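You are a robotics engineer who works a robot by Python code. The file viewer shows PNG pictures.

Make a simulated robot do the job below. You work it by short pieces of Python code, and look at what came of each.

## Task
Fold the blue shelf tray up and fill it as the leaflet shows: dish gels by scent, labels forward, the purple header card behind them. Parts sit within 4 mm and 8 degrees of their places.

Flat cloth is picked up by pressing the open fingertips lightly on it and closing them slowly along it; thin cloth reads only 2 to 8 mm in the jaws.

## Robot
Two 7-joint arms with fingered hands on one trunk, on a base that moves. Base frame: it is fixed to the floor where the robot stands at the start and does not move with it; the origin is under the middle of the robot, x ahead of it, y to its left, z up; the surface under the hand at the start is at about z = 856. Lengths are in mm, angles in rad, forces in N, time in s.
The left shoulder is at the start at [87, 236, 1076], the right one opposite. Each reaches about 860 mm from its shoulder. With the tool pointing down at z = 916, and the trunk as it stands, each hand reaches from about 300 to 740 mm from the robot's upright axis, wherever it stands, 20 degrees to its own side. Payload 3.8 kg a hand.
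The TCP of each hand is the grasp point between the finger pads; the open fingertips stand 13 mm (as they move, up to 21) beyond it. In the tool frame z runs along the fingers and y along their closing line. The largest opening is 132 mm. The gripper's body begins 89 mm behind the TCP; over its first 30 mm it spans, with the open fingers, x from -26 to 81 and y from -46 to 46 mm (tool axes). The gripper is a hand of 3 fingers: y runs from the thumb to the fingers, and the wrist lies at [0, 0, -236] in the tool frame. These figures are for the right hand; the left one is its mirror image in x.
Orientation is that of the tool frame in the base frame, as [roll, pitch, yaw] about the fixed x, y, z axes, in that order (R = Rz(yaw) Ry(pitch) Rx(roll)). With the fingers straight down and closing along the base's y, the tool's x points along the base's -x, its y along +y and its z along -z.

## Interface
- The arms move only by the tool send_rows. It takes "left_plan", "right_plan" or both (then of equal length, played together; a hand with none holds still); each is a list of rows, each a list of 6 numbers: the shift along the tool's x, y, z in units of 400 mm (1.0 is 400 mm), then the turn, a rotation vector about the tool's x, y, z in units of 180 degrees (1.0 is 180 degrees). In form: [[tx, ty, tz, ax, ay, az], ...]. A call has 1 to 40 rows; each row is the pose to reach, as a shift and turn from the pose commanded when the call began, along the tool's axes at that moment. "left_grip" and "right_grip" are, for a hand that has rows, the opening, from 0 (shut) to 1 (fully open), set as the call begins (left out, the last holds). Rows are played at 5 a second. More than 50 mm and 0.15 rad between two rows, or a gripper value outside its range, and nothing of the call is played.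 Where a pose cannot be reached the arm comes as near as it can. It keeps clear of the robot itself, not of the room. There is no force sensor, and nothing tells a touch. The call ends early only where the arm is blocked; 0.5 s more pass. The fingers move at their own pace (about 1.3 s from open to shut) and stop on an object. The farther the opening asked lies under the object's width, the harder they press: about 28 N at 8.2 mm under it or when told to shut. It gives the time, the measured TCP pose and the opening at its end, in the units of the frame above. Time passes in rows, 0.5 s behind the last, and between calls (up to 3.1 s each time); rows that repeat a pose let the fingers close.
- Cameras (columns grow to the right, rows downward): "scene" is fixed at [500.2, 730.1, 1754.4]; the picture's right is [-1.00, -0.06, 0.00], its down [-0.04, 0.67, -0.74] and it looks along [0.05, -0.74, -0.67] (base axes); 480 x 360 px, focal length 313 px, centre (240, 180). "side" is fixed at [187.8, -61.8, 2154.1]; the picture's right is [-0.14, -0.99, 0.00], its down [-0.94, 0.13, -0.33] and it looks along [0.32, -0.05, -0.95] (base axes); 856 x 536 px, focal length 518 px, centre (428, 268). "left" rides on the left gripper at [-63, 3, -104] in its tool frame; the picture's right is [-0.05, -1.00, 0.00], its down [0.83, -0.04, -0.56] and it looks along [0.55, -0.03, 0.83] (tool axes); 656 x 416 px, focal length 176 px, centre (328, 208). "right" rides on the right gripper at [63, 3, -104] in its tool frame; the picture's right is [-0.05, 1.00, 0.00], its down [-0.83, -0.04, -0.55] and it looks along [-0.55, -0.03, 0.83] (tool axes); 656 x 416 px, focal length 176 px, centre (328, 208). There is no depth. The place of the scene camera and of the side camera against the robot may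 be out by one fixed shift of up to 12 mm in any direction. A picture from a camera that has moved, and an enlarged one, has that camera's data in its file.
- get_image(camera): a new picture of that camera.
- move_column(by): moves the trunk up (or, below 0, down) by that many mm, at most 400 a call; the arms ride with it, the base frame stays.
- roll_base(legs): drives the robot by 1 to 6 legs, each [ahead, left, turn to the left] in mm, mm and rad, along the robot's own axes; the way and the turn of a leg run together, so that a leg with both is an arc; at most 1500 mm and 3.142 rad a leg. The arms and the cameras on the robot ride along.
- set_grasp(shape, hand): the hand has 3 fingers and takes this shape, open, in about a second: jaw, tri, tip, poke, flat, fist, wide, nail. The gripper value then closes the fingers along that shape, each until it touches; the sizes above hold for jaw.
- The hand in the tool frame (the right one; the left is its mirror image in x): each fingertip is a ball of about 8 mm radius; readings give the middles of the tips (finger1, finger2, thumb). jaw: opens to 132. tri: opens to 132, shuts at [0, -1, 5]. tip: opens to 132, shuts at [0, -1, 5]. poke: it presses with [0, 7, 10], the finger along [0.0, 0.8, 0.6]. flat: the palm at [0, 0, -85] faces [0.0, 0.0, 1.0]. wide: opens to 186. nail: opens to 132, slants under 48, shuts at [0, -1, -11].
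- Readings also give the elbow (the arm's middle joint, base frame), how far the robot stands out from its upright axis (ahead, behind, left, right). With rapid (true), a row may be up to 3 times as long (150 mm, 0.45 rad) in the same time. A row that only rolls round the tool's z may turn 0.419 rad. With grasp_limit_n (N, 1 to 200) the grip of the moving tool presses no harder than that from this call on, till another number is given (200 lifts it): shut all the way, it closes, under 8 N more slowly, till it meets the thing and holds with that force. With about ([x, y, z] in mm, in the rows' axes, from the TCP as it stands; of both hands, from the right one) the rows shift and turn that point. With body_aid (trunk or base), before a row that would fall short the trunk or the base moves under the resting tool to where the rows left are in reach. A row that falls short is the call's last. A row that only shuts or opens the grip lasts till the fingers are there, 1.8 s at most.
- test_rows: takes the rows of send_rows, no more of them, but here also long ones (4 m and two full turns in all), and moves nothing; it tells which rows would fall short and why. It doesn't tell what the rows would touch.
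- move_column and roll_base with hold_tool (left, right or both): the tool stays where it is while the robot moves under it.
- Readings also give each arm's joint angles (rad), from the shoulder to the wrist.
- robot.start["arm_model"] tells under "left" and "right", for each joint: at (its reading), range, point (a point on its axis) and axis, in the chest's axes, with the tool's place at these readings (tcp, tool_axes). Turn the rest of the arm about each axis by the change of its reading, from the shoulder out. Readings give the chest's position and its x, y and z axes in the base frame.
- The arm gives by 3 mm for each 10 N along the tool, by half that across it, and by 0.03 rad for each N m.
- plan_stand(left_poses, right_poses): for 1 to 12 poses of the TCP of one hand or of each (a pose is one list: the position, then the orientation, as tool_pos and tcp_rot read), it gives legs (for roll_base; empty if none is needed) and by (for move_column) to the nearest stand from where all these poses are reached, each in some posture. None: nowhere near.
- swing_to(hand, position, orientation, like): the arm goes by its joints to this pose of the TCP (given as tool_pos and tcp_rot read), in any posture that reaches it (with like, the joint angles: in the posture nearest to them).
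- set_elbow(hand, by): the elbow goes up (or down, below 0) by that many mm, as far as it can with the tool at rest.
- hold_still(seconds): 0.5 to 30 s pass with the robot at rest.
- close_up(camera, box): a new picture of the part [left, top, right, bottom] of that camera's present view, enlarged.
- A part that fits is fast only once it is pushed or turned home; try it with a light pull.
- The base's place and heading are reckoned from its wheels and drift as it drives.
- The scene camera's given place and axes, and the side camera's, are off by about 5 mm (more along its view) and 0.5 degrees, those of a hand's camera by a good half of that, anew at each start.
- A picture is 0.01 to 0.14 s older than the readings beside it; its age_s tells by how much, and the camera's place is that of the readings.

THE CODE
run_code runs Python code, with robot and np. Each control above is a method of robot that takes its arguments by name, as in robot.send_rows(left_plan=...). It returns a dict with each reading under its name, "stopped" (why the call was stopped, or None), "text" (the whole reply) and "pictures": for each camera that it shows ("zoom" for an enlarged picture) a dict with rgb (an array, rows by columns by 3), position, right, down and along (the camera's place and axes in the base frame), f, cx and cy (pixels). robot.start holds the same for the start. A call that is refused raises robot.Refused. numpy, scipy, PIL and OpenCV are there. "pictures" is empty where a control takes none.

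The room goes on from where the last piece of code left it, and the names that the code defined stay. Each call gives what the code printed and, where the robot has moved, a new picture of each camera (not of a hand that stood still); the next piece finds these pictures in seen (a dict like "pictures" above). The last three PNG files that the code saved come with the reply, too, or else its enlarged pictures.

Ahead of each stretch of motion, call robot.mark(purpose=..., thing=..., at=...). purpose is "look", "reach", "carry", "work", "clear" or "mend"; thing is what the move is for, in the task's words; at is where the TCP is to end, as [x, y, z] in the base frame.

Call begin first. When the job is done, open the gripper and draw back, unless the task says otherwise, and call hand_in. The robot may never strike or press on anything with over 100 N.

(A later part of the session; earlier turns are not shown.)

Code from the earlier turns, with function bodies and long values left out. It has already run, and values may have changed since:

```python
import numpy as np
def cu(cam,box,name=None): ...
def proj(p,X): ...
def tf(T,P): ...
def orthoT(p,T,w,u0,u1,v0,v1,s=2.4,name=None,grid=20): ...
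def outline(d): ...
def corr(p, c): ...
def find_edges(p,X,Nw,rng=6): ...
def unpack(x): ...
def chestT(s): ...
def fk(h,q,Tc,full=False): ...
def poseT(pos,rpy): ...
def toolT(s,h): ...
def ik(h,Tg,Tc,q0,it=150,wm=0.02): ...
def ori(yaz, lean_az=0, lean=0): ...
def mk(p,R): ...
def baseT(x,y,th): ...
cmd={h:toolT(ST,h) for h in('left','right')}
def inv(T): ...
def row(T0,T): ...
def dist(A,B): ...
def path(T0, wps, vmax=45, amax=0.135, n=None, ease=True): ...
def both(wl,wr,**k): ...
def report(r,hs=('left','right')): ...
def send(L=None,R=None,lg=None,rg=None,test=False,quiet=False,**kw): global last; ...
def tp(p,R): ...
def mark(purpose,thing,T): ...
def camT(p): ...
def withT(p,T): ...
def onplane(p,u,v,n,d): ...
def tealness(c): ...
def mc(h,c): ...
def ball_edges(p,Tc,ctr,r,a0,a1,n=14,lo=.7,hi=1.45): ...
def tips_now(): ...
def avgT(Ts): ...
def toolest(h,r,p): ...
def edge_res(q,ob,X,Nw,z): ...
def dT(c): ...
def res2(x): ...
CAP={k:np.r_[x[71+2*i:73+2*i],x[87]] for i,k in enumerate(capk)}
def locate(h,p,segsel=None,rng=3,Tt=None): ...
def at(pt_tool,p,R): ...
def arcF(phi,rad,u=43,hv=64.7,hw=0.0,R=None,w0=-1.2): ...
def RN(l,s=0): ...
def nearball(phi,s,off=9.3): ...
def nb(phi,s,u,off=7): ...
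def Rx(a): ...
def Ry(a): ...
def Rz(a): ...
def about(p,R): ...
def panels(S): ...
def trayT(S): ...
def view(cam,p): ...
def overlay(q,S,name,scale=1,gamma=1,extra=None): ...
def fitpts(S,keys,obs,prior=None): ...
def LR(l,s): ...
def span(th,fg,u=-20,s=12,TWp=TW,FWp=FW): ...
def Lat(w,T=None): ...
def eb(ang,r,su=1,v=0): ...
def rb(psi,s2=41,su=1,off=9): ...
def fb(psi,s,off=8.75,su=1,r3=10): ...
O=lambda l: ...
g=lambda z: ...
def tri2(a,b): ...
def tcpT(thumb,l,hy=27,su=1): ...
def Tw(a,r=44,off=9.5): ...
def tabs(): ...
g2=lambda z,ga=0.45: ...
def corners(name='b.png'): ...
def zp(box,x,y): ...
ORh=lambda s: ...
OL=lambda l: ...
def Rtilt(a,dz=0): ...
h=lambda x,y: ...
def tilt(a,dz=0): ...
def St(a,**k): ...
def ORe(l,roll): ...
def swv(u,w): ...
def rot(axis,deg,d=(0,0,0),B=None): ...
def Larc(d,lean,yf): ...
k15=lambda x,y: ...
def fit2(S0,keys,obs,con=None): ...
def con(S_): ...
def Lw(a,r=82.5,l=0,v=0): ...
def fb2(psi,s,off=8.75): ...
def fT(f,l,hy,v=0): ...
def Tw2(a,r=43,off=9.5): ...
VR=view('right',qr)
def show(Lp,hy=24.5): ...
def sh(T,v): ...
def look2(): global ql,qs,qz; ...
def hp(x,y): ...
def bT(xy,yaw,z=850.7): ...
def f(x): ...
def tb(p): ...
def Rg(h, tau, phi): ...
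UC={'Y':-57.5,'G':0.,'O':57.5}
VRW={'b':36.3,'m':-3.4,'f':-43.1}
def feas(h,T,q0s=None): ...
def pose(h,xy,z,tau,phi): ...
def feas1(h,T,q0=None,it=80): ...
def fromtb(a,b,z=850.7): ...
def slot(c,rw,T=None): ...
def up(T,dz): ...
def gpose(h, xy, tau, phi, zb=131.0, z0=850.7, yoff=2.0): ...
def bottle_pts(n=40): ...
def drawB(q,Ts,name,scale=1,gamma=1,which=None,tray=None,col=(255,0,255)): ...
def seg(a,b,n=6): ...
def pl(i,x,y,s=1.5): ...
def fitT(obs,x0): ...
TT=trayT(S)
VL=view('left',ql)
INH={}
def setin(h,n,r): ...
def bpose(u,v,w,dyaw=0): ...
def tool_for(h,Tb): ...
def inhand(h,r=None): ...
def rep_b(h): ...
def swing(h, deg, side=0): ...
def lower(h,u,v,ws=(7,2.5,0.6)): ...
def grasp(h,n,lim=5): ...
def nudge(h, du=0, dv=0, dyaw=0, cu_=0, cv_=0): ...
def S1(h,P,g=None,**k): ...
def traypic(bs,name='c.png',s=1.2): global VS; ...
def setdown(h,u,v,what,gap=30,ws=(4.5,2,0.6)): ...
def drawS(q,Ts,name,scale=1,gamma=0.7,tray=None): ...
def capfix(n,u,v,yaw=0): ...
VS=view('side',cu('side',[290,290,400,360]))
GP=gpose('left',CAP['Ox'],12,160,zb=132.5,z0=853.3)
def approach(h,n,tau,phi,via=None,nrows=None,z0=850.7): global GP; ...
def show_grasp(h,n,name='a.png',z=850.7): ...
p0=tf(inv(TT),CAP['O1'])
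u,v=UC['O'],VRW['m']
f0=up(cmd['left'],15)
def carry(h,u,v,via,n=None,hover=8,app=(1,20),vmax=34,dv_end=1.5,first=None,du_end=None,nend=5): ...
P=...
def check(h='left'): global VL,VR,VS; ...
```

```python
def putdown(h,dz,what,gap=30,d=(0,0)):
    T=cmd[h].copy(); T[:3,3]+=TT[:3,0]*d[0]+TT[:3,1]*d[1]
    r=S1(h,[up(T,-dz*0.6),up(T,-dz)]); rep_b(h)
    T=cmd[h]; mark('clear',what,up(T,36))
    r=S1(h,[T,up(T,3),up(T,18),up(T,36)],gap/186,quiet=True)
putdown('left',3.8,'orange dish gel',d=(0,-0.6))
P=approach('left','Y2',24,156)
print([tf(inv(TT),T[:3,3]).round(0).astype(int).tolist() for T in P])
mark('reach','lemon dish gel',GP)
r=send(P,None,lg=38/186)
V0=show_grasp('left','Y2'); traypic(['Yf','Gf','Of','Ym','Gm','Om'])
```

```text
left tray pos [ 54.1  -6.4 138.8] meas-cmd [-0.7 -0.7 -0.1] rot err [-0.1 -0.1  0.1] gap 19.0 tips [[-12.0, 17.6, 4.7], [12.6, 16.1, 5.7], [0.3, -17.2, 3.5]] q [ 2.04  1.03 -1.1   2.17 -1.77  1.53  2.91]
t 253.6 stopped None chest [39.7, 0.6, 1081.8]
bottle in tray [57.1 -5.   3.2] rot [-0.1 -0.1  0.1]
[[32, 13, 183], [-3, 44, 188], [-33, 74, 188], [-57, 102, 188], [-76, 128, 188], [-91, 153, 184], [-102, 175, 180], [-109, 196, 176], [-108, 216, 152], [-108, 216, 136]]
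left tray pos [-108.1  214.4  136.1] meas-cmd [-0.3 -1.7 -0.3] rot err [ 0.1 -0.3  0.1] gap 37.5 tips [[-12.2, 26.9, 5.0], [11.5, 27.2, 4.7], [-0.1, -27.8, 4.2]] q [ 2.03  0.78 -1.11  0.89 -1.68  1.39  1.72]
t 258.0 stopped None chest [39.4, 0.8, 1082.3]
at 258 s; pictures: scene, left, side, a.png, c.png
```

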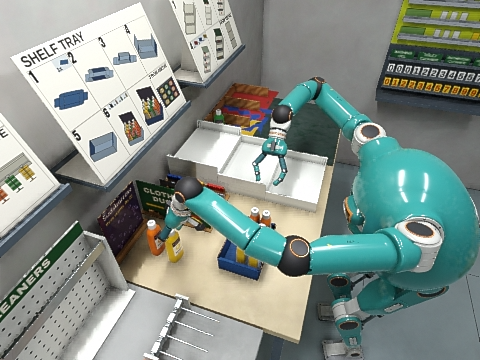

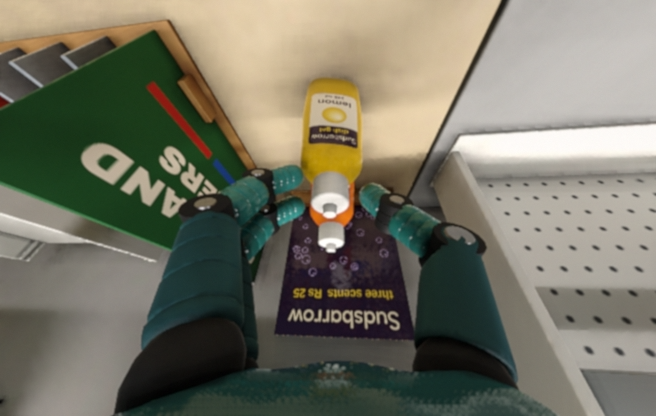

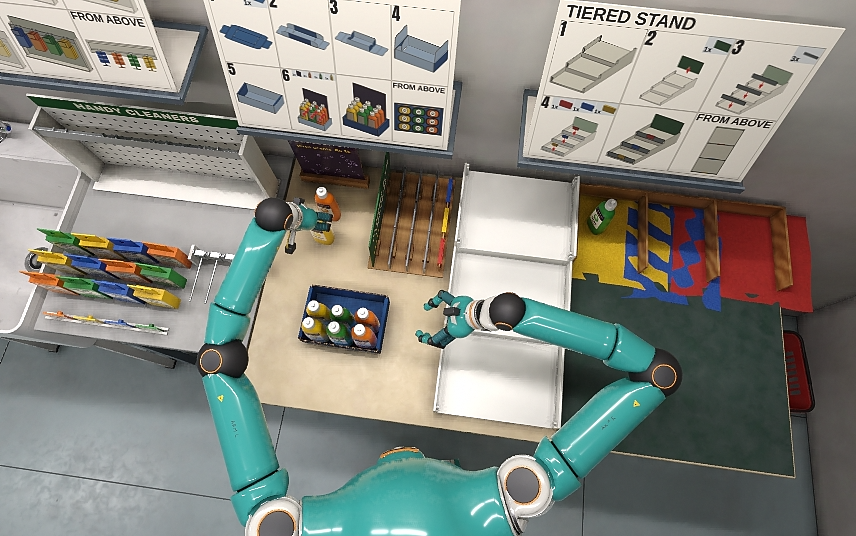

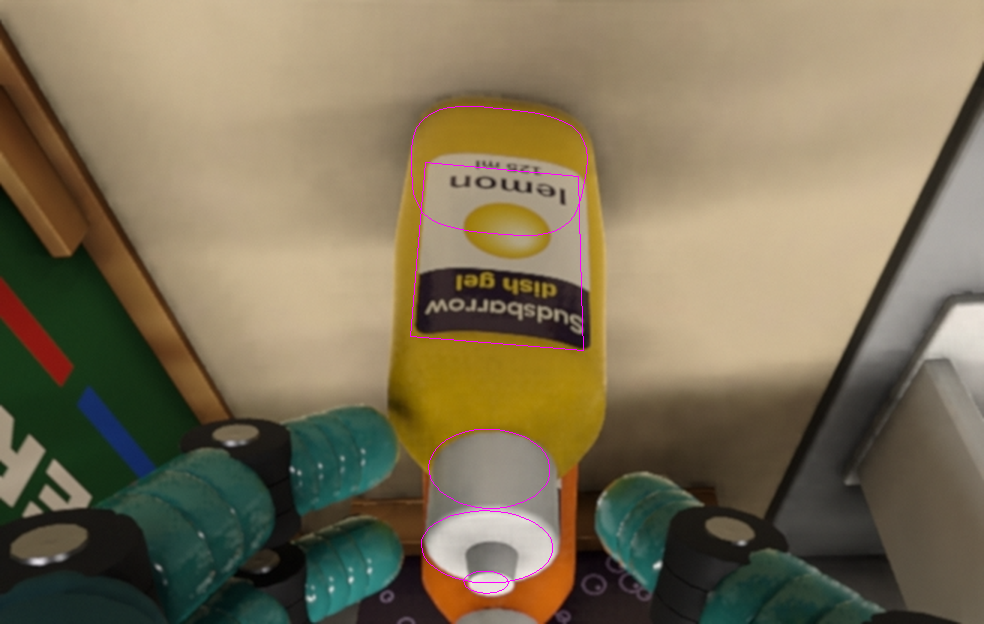

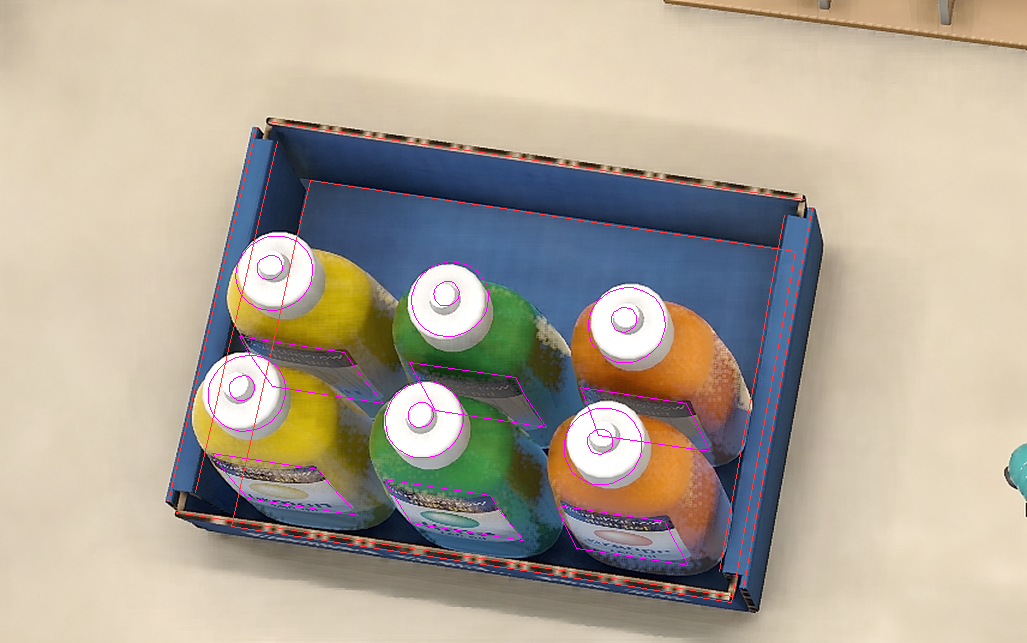

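```python
r=grasp('left','Y2')
p0=tf(inv(TT),CAP['Y2']); print(p0)
swing('left',3.0); nudge('left',du=-2.3,cu_=-0.4)
u,v=UC['Y'],37.3
f0=up(cmd['left'],20); f0[:3,3]-=TT[:3,1]*3
P=carry('left',u,v,[(p0[0]+6,p0[1]-40,52,-7),(-75,112,75,-2)],app=(2,5),vmax=32,dv_end=2,first=f0,du_end=0.8,nend=4,hover=7)
mark('carry','lemon dish gel',tool_for('left',bpose(u,v,0)))
r=send(P,None); rep_b('left'); check()
```

```text
left tray pos [-107.9  214.6  136.6] meas-cmd [-0.1 -1.5  0.2] rot err [ 0.3 -0.3  0.3] gap 16.9 tips [[-12.0, 17.0, 5.7], [11.9, 17.4, 5.0], [-1.0, -17.9, 4.3]] q [ 2.03  0.78 -1.11  0.9  -1.68  1.39  1.73]
t 259.3 stopped None chest [39.6, 0.6, 1082.2]
[-105.71  218.15  147.99]
[[-108, 223, 17], [-105, 202, 41], [-98, 172, 58], [-87, 145, 71], [-76, 116, 77], [-67, 87, 77], [-59, 56, 76], [-55, 42, 74], [-56, 42, 62], [-56, 41, 41], [-56, 40, 19], [-57, 39, 10]]
left tray pos [-58.   34.4 144.9] meas-cmd [-0.  -1.4 -1.5] rot err [0.  0.2 0.1] gap 17.5 tips [[-12.4, 16.7, 5.4], [11.9, 17.4, 5.0], [-1.0, -17.9, 4.3]] q [ 1.99  1.19 -1.08  1.87 -1.61  1.53  2.47]
t 262.2 stopped None chest [39.3, -0.9, 1079.2]
bottle in tray [-57.3  38.    8.1] rot [0.  0.2 0.1]
at 262 s; pictures: scene, left, side, a.png, b.png, c.png
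```

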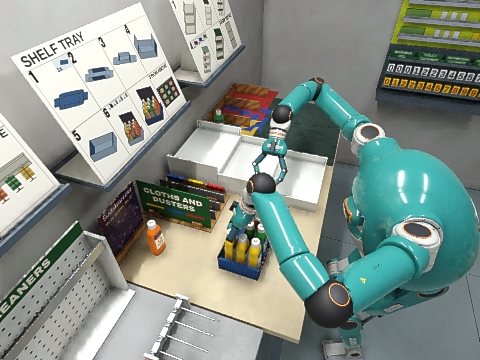

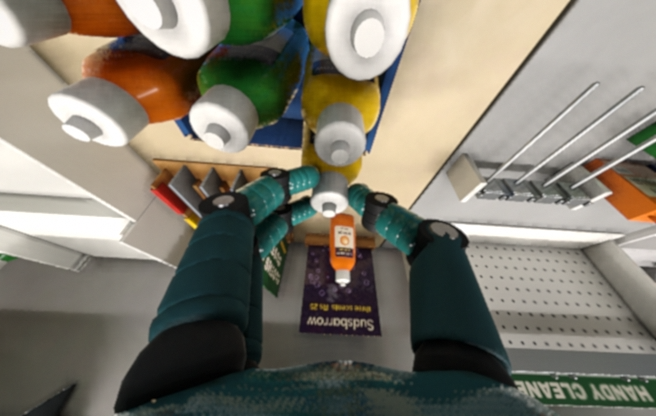

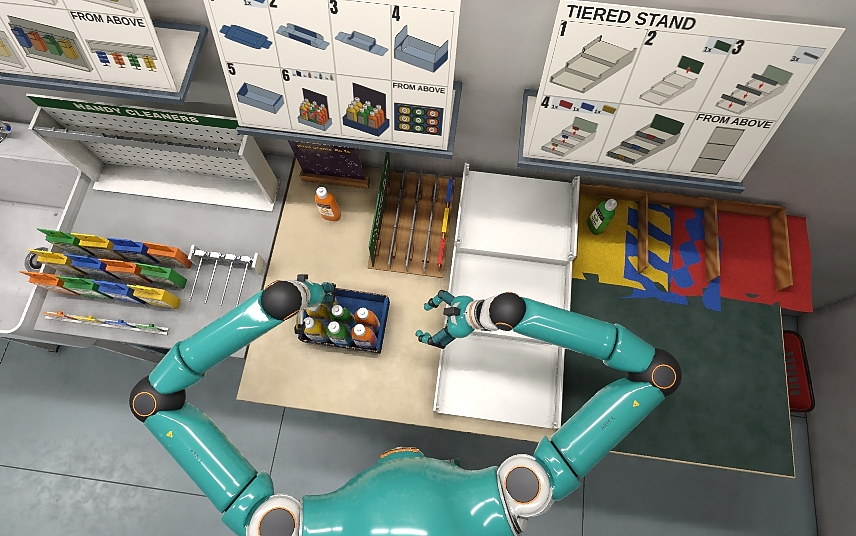

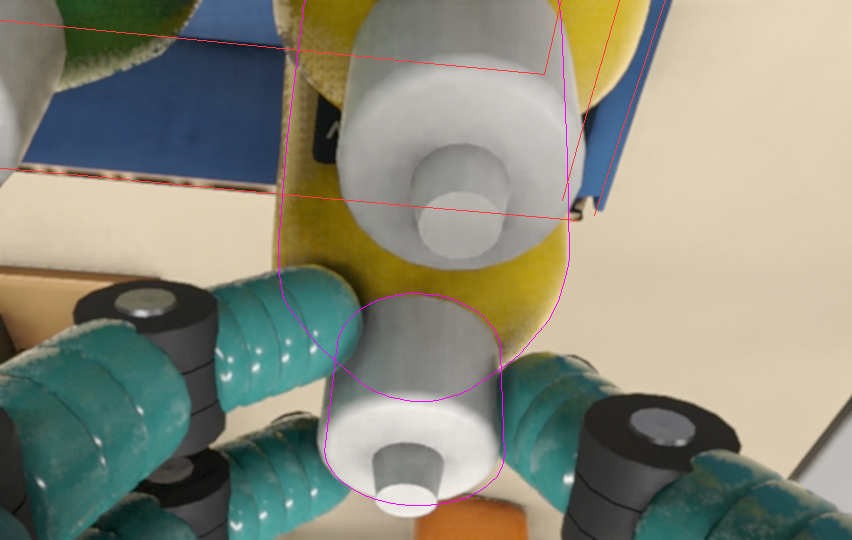

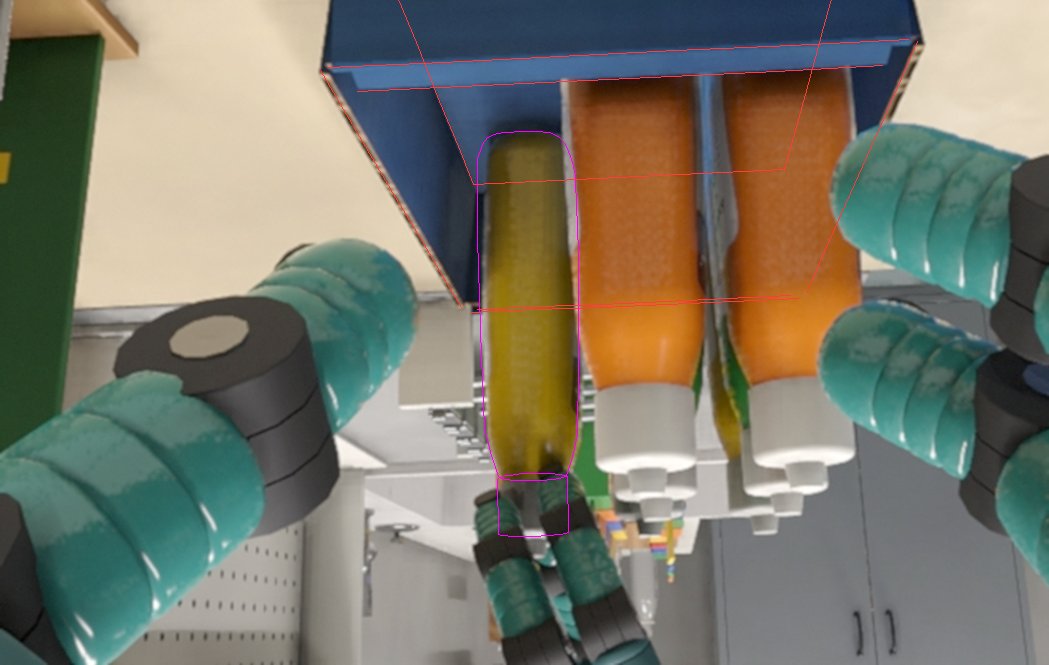

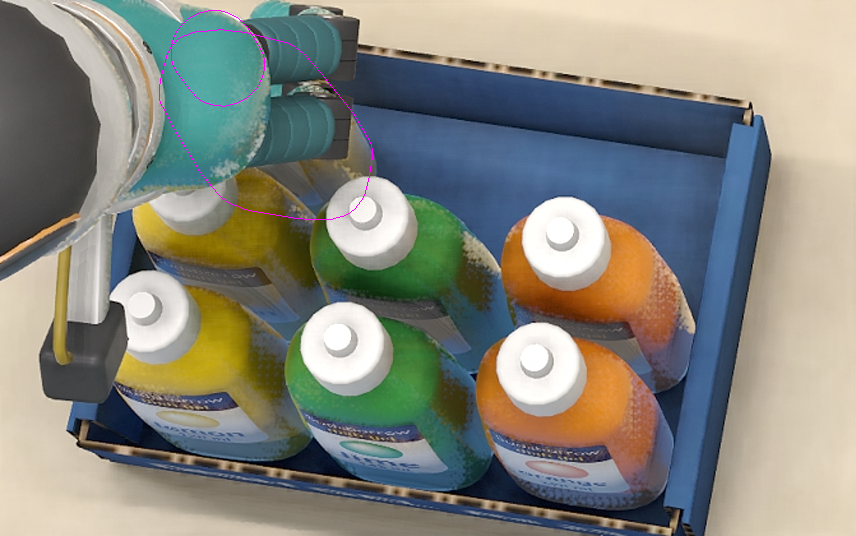

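```python
nudge('left',du=1.8,dv=-2.3,cu_=0.6,cv_=0); rep_b('left')
setdown('left',u-0.3,v-0.3,'lemon dish gel',ws=(4.5,2.2,0.8))
P=approach('left','O2',36,164)
r=send(P+[up(P[-1],15)],None,test=True)
print([tf(inv(TT),T[:3,3]).round(0).astype(int).tolist() for T in P])
for tau,ph in [(36,164),(36,160),(38,157)]:
    print(tau,ph,feas1('left',gpose('left',CAP['O2'],tau,ph,zb=145)), feas1('left',gpose('left',slot('O','b'),tau-5,ph+5,zb=135)))
```

```text
bottle in tray [-55.5  35.7   8.2] rot [-1.  -0.3  0.1]
left tray pos [-58.3  34.7 139.9] meas-cmd [ 1.3  0.5 -0.2] rot err [-0.1 -0.1 -0.1] gap 17.6 tips [[-12.4, 16.7, 5.4], [11.7, 15.6, 5.1], [-1.0, -17.9, 4.3]] q [ 1.97  1.2  -1.08  1.9  -1.63  1.52  2.48]
t 263.1 stopped None chest [39.3, -0.9, 1079.2]
bottle in tray [-56.3  38.    3.2] rot [-0.1 -0.1 -0.1]
every row is in reach
left fingertips at the last pose, as now bent (base frame): [[799.0, 96.0, 990.0], [818.0, 91.0, 1004.0], [821.0, 139.0, 998.0]]
[[-66, 60, 184], [-76, 104, 188], [-85, 143, 188], [-92, 179, 188], [-97, 210, 184], [-101, 238, 180], [-104, 263, 176], [-104, 285, 152], [-104, 285, 136]]
36 164 (array([ 2.1 ,  0.64, -1.23,  0.64, -1.69,  1.13,  1.78]), np.float64(0.6036494045925578)) (array([ 1.84,  0.81, -0.85,  2.02, -1.99,  1.81,  2.83]), np.float64(0.1670073961693035))
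36 160 (array([ 2.09,  0.64, -1.19,  0.61, -1.66,  1.13,  1.66]), np.float64(0.5734895476556778)) (array([ 1.84,  0.84, -0.86,  2.03, -1.97,  1.76,  2.77]), np.float64(0.23355107445285306))
38 157 (array([ 2.06,  0.68, -1.17,  0.68, -1.66,  1.1 ,  1.63]), np.float64(0.6456048833924551)) (array([ 1.8 ,  0.86, -0.83,  2.06, -2.  ,  1.73,  2.72]), np.float64(0.2737224431760894))
at 265 s; pictures: scene, left, side
```

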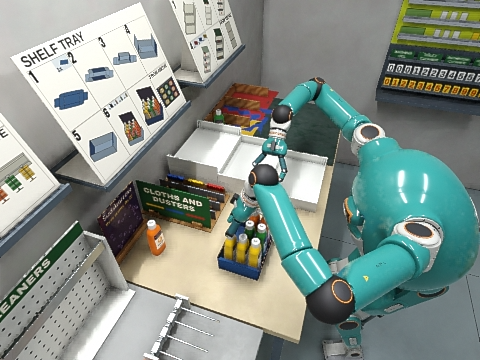

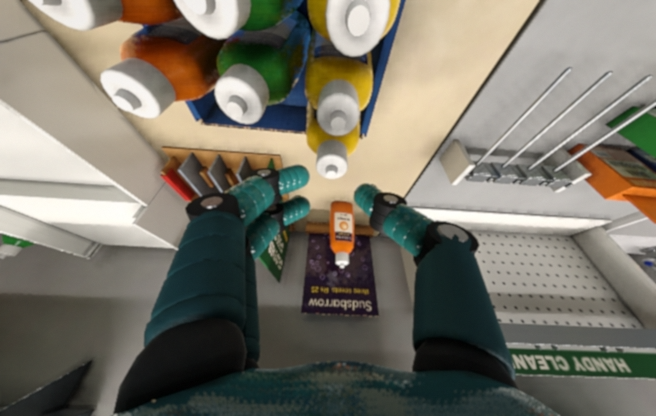

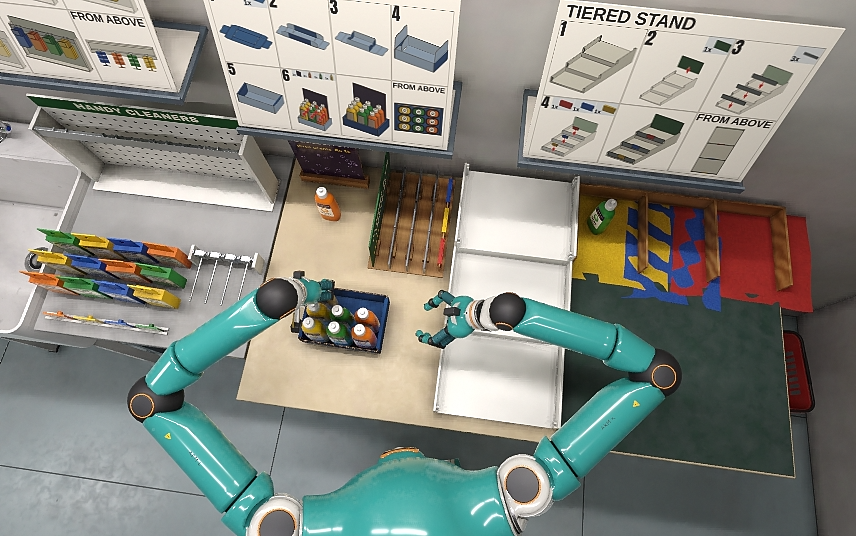

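```python
P=approach('left','O2',36,160)
mark('reach','orange dish gel',GP)
r=send(P,None,lg=38/186)
V0=show_grasp('left','O2'); traypic(['Yf','Gf','Of','Ym','Gm','Om','Yb'])
```

```text
left tray pos [-104.   284.2  133.9] meas-cmd [ 0.6 -0.9 -2. ] rot err [ 0.1  0.  -0. ] gap 36.9 tips [[-12.5, 26.7, 4.9], [12.0, 26.9, 5.4], [0.5, -27.8, 4.3]] q [ 2.05  0.65 -1.11  0.67 -1.76  1.15  1.7 ]
t 267.5 stopped None chest [40.0, -1.0, 1079.1]
at 267 s; pictures: scene, left, side, a.png, c.png
```

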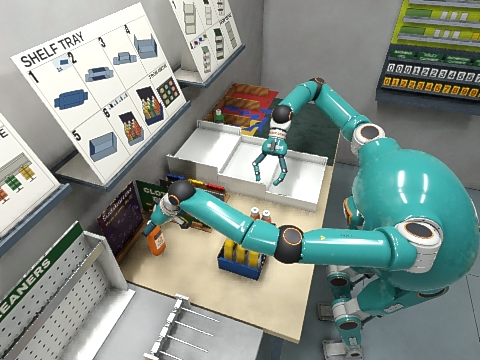

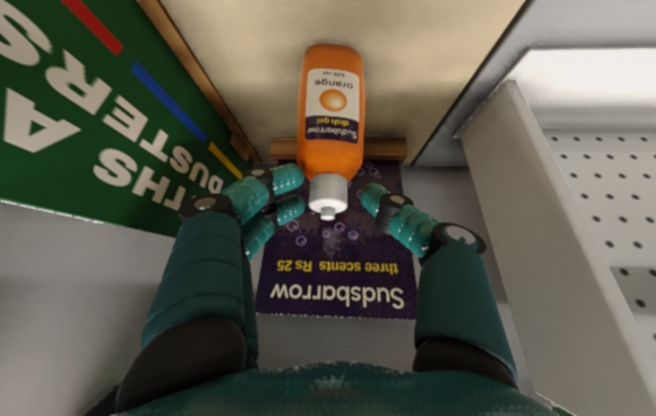

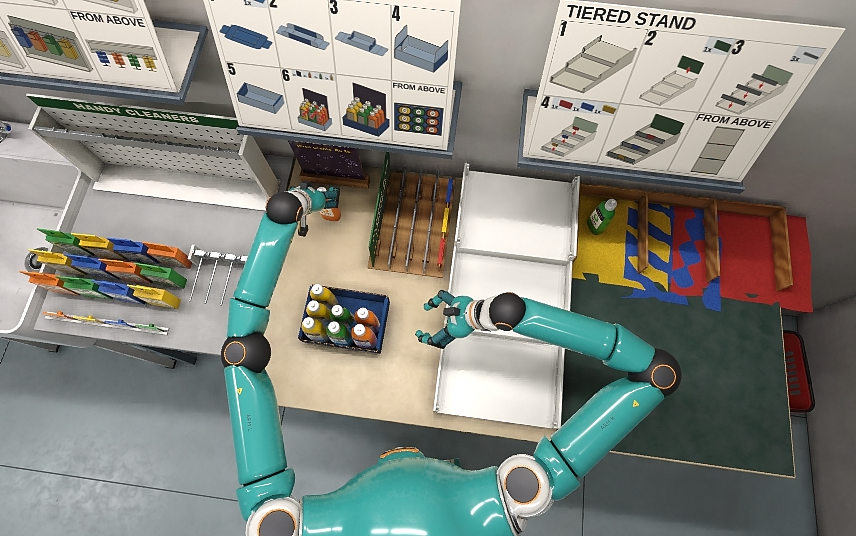

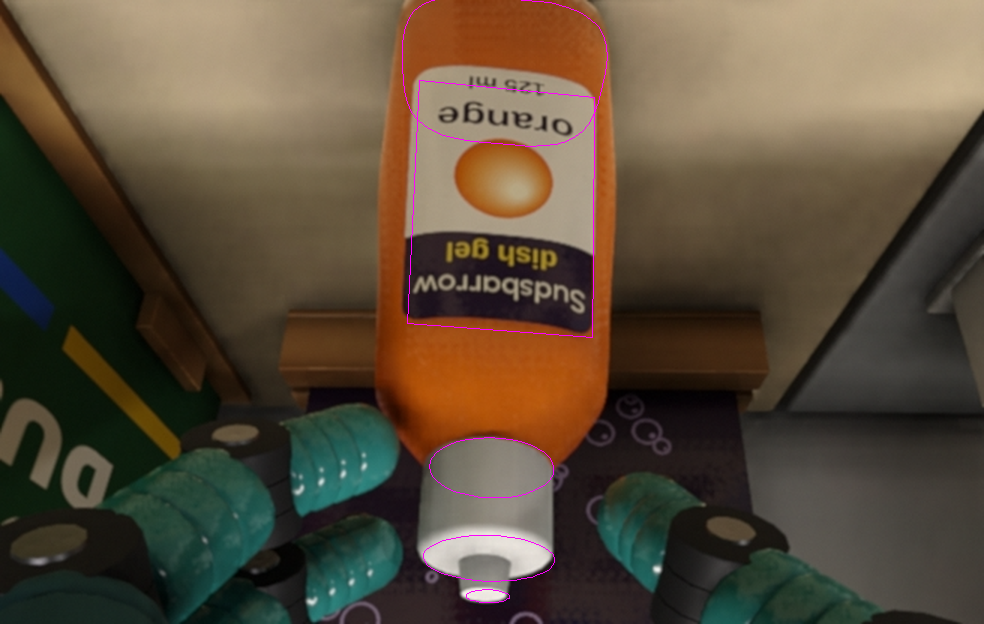

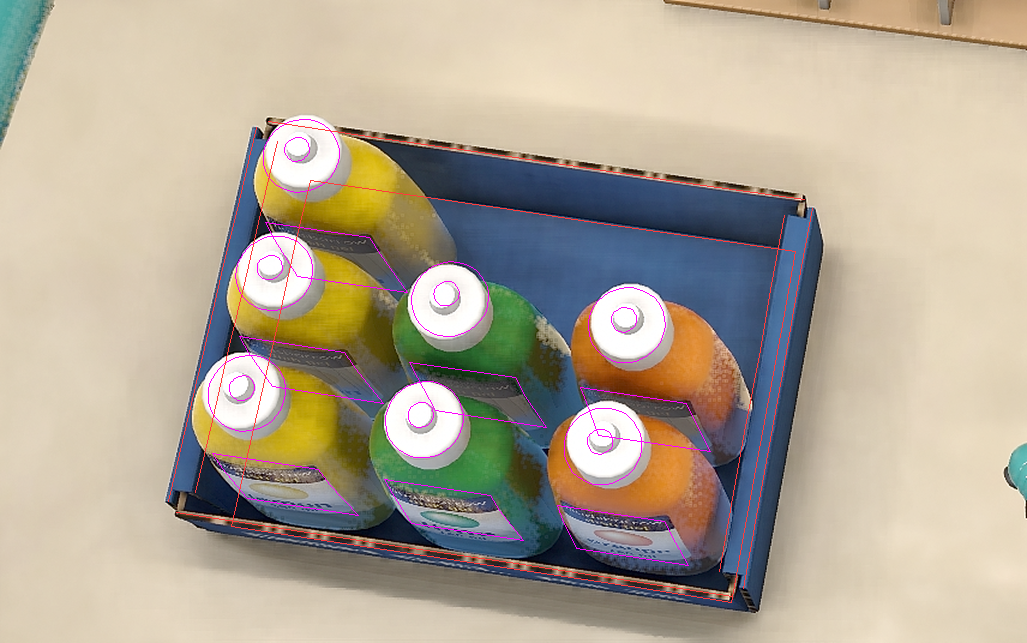

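```python
qcard=view('left',cu('left',[226,120,446,340]))
r=grasp('left','O2')
p0=tf(inv(TT),CAP['O2']); print(p0)
swing('left',4.8); nudge('left',du=-4.0,cu_=-0.3)
u,v=UC['O'],38.6
f0=up(cmd['left'],15); f0[:3,3]-=TT[:3,1]*5
P=carry('left',u,v,[(p0[0]+3,p0[1]-60,40,-4),(-72,140,70,-2),(-5,92,76,0)],app=(-1.5,4),vmax=36,dv_end=1.5,first=f0,du_end=-1.0,nend=4,hover=7)
mark('carry','orange dish gel',tool_for('left',bpose(u,v,0)))
r=send(P,None); rep_b('left'); check()
```

```text
left tray pos [-103.4  284.   134. ] meas-cmd [ 1.2 -1.1 -1.9] rot err [ 0.1 -0.   0. ] gap 17.5 tips [[-12.0, 19.8, 6.0], [12.1, 17.1, 5.3], [-0.7, -18.1, 3.5]] q [ 2.05  0.65 -1.11  0.67 -1.76  1.15  1.7 ]
t 268.8 stopped None chest [39.9, -1.2, 1079.1]
[-102.61  288.12  147.99]
[[-107, 293, 19], [-105, 258, 34], [-97, 221, 46], [-88, 190, 58], [-78, 159, 69], [-67, 131, 74], [-40, 112, 77], [-8, 94, 79], [19, 74, 78], [44, 52, 75], [56, 43, 74], [56, 42, 62], [56, 41, 41], [56, 40, 19], [56, 40, 10]]
left tray pos [ 57.3  36.8 142.7] meas-cmd [ 1.   0.7 -1.2] rot err [ 0.1  0.1 -0.1] gap 16.1 tips [[-11.5, 19.6, 6.4], [12.1, 17.1, 5.3], [0.1, -17.2, 3.7]] q [ 2.05  0.97 -1.13  2.04 -1.84  1.52  2.86]
t 272.2 stopped None chest [40.1, -0.2, 1079.6]
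bottle in tray [57.2 41.1  8.4] rot [ 0.1  0.1 -0.1]
at 272 s; pictures: scene, left, side, a.png, b.png, c.png
```

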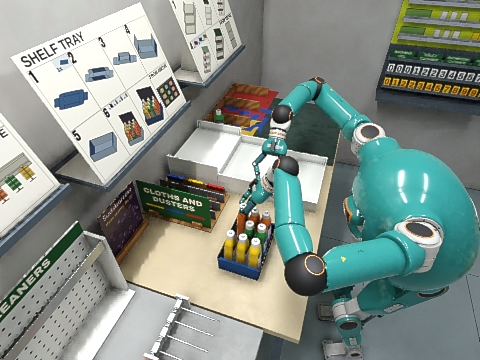

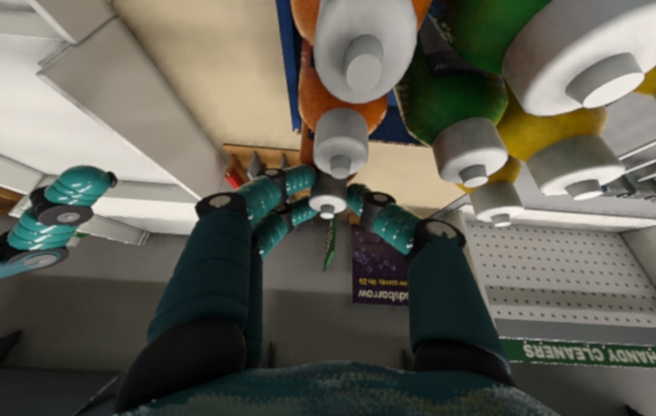

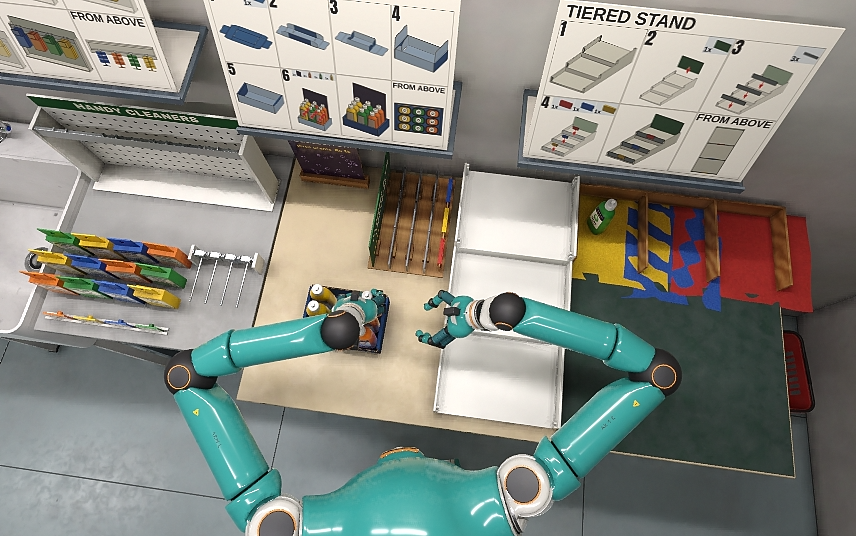

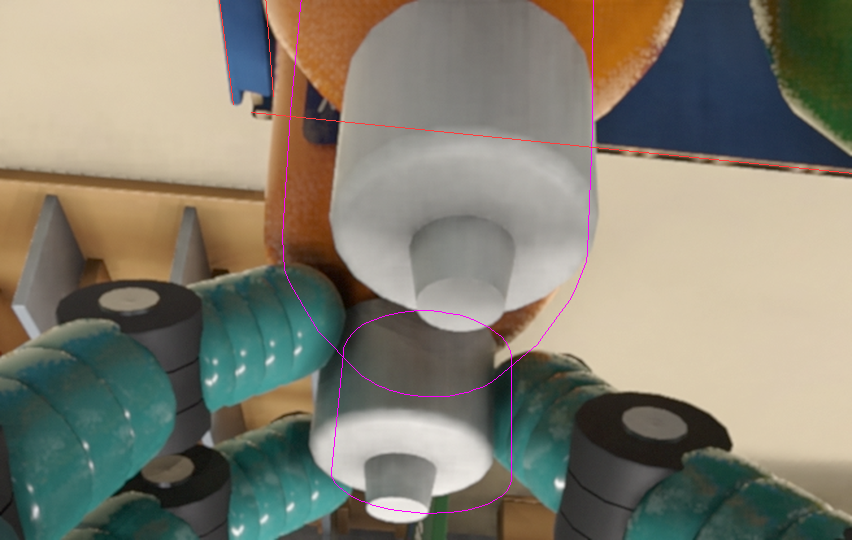

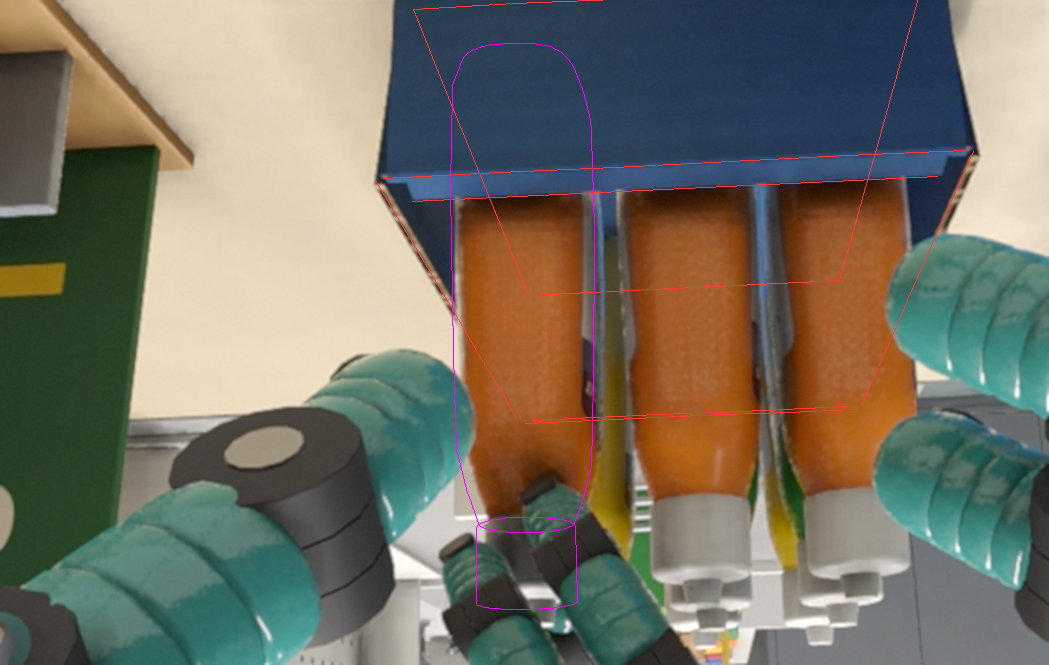

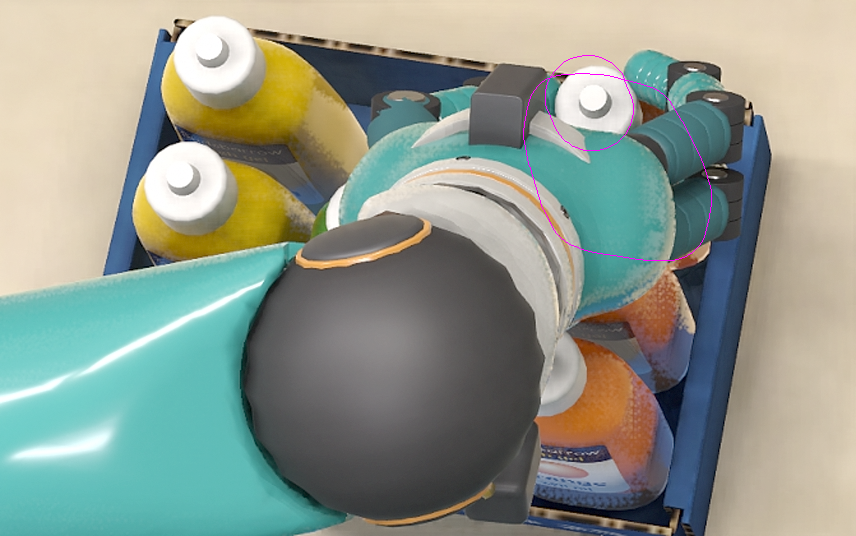

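```python
nudge('left',du=3.9,dv=-0.5,cu_=2.7,cv_=-2.5); rep_b('left')
r=lower('left',u,v,ws=(6,4.5)); rep_b('left'); check()
```

```text
bottle in tray [61.1 40.6  8.4] rot [ 1.  -0.4 -0.1]
left tray pos [ 54.6  36.9 140.6] meas-cmd [ 0.6  0.  -0.9] rot err [-0.1  0.1 -0.2] gap 16.3 tips [[-11.5, 19.6, 6.4], [12.5, 15.9, 4.6], [0.1, -17.2, 3.7]] q [ 2.05  0.96 -1.13  2.02 -1.82  1.52  2.84]
t 272.9 stopped None chest [40.1, -0.3, 1079.6]
bottle in tray [57.3 38.   6.2] rot [-0.1  0.1 -0.2]
at 273 s; pictures: scene, side, a.png, b.png, c.png
```

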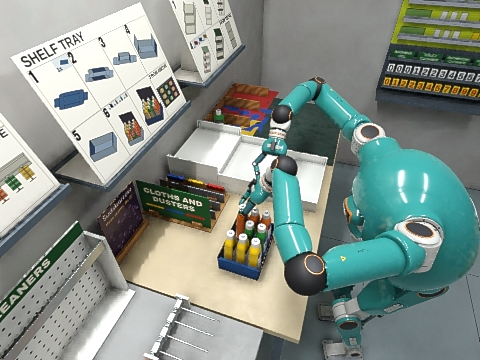

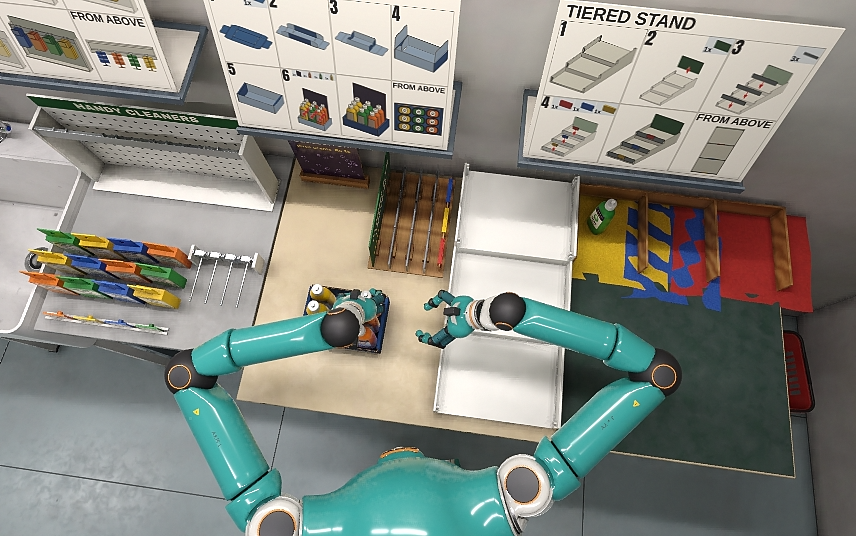

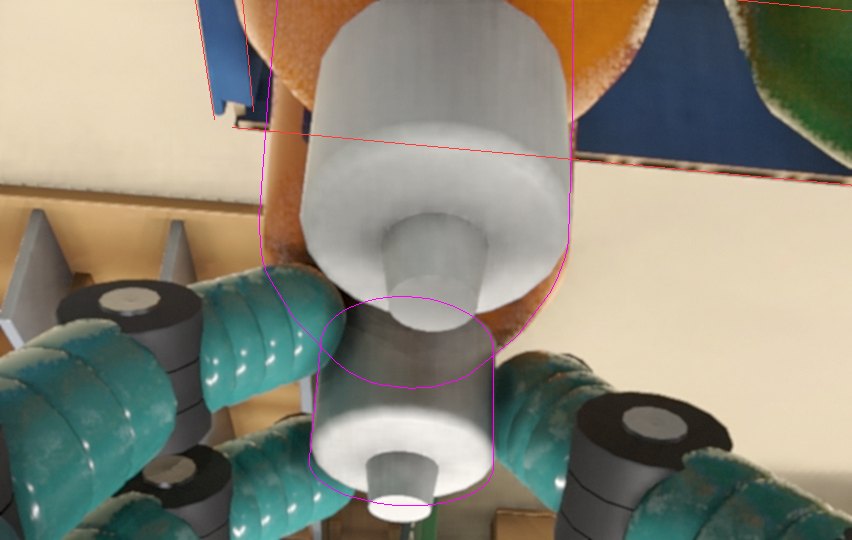

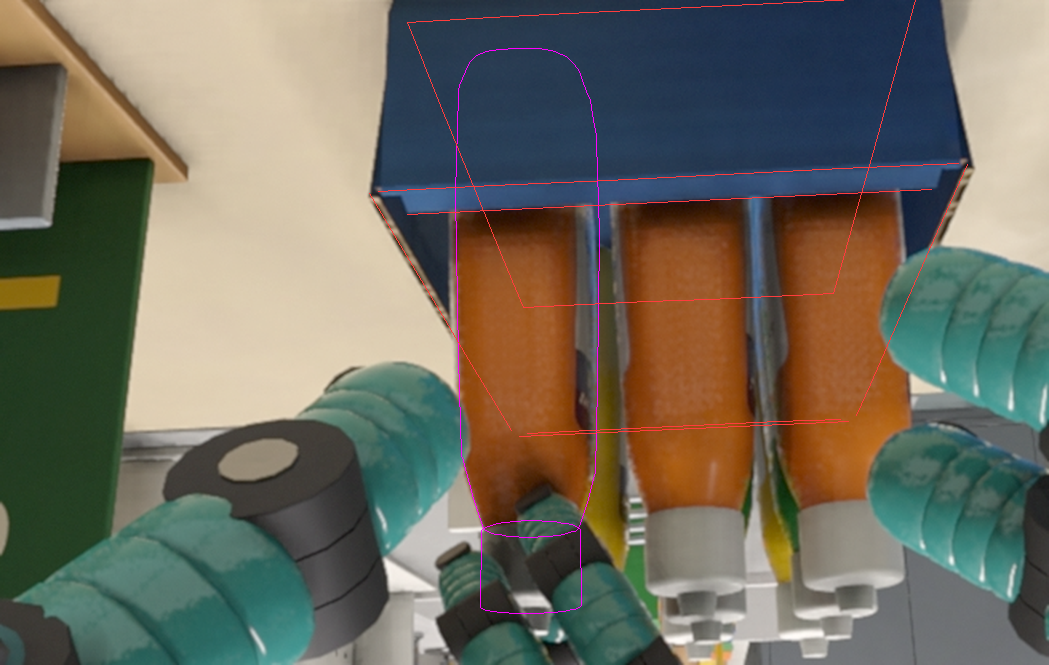

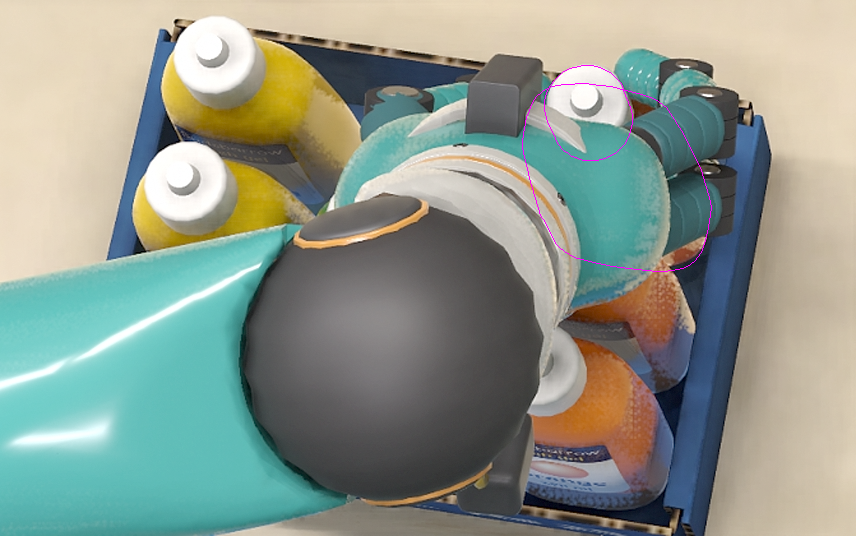

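```python
rep_b('left'); check('left')
```

```text
bottle in tray [57.3 38.   6.2] rot [-0.1  0.1 -0.2]
at 273 s; pictures: a.png, b.png, c.png
```

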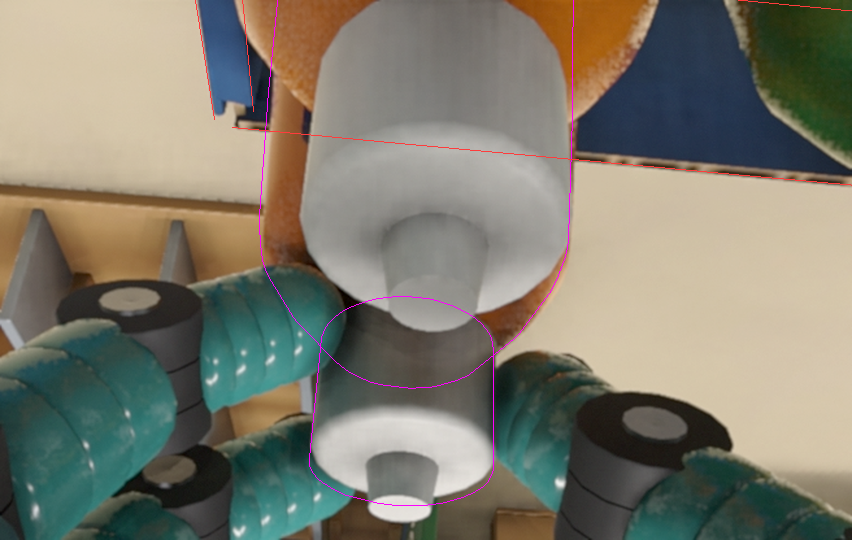

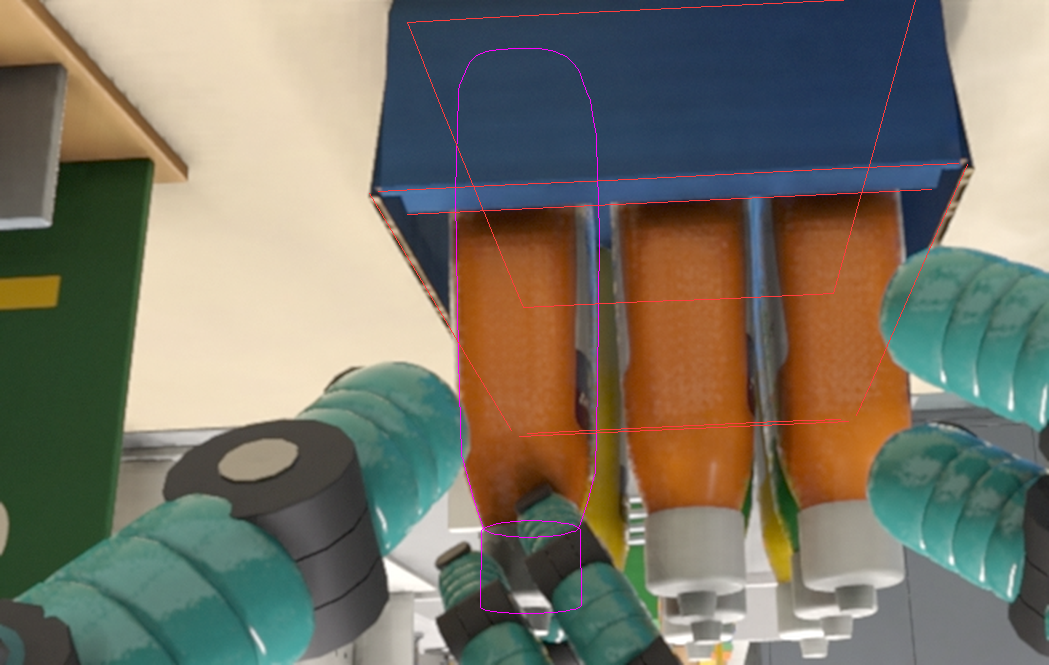

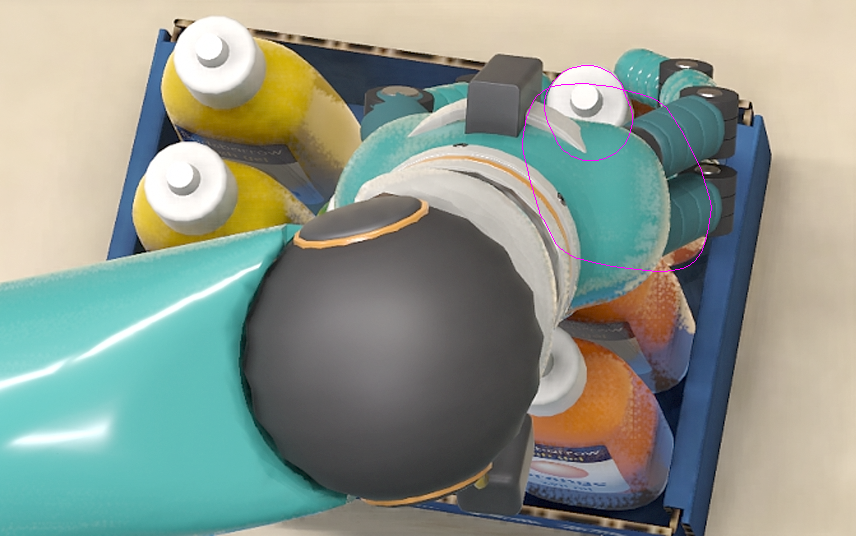

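```python
T=cmd['left'].copy(); mark('carry','orange dish gel',up(T,-4.3))
putdown('left',4.3,'orange dish gel',d=(0.2,-2.0))
o='right'; q=robot.get_image(camera=o)['pictures'][o]; Tb=bpose(57.5,38,0); c=proj(view(o,q),tf(Tb,np.array([0,0,70.])))
bx=[int(c[0]-85),int(c[1]-54),int(c[0]+85),int(c[1]+54)]
drawS(view(o,cu(o,bx)),[Tb,bpose(57.5,-3.4,0),bpose(57.5,-43.1,0)],'b.png',1.6,tray=TT)
drawS(view('side',cu('side',[290,282,400,352])),[Tb],'c.png',1.0)
```

```text
left tray pos [ 53.7  34.6 138.5] meas-cmd [-0.5 -0.2  1.3] rot err [ 0.1 -0.  -0.2] gap 16.5 tips [[-11.5, 19.6, 6.4], [12.5, 15.9, 4.6], [0.1, -17.2, 3.7]] q [ 2.05  0.97 -1.13  2.03 -1.83  1.52  2.84]
t 273.6 stopped None chest [39.8, -0.2, 1079.7]
bottle in tray [56.7 36.3  4.1] rot [ 0.1 -0.  -0.2]
at 276 s; pictures: scene, left, side, b.png, c.png
```

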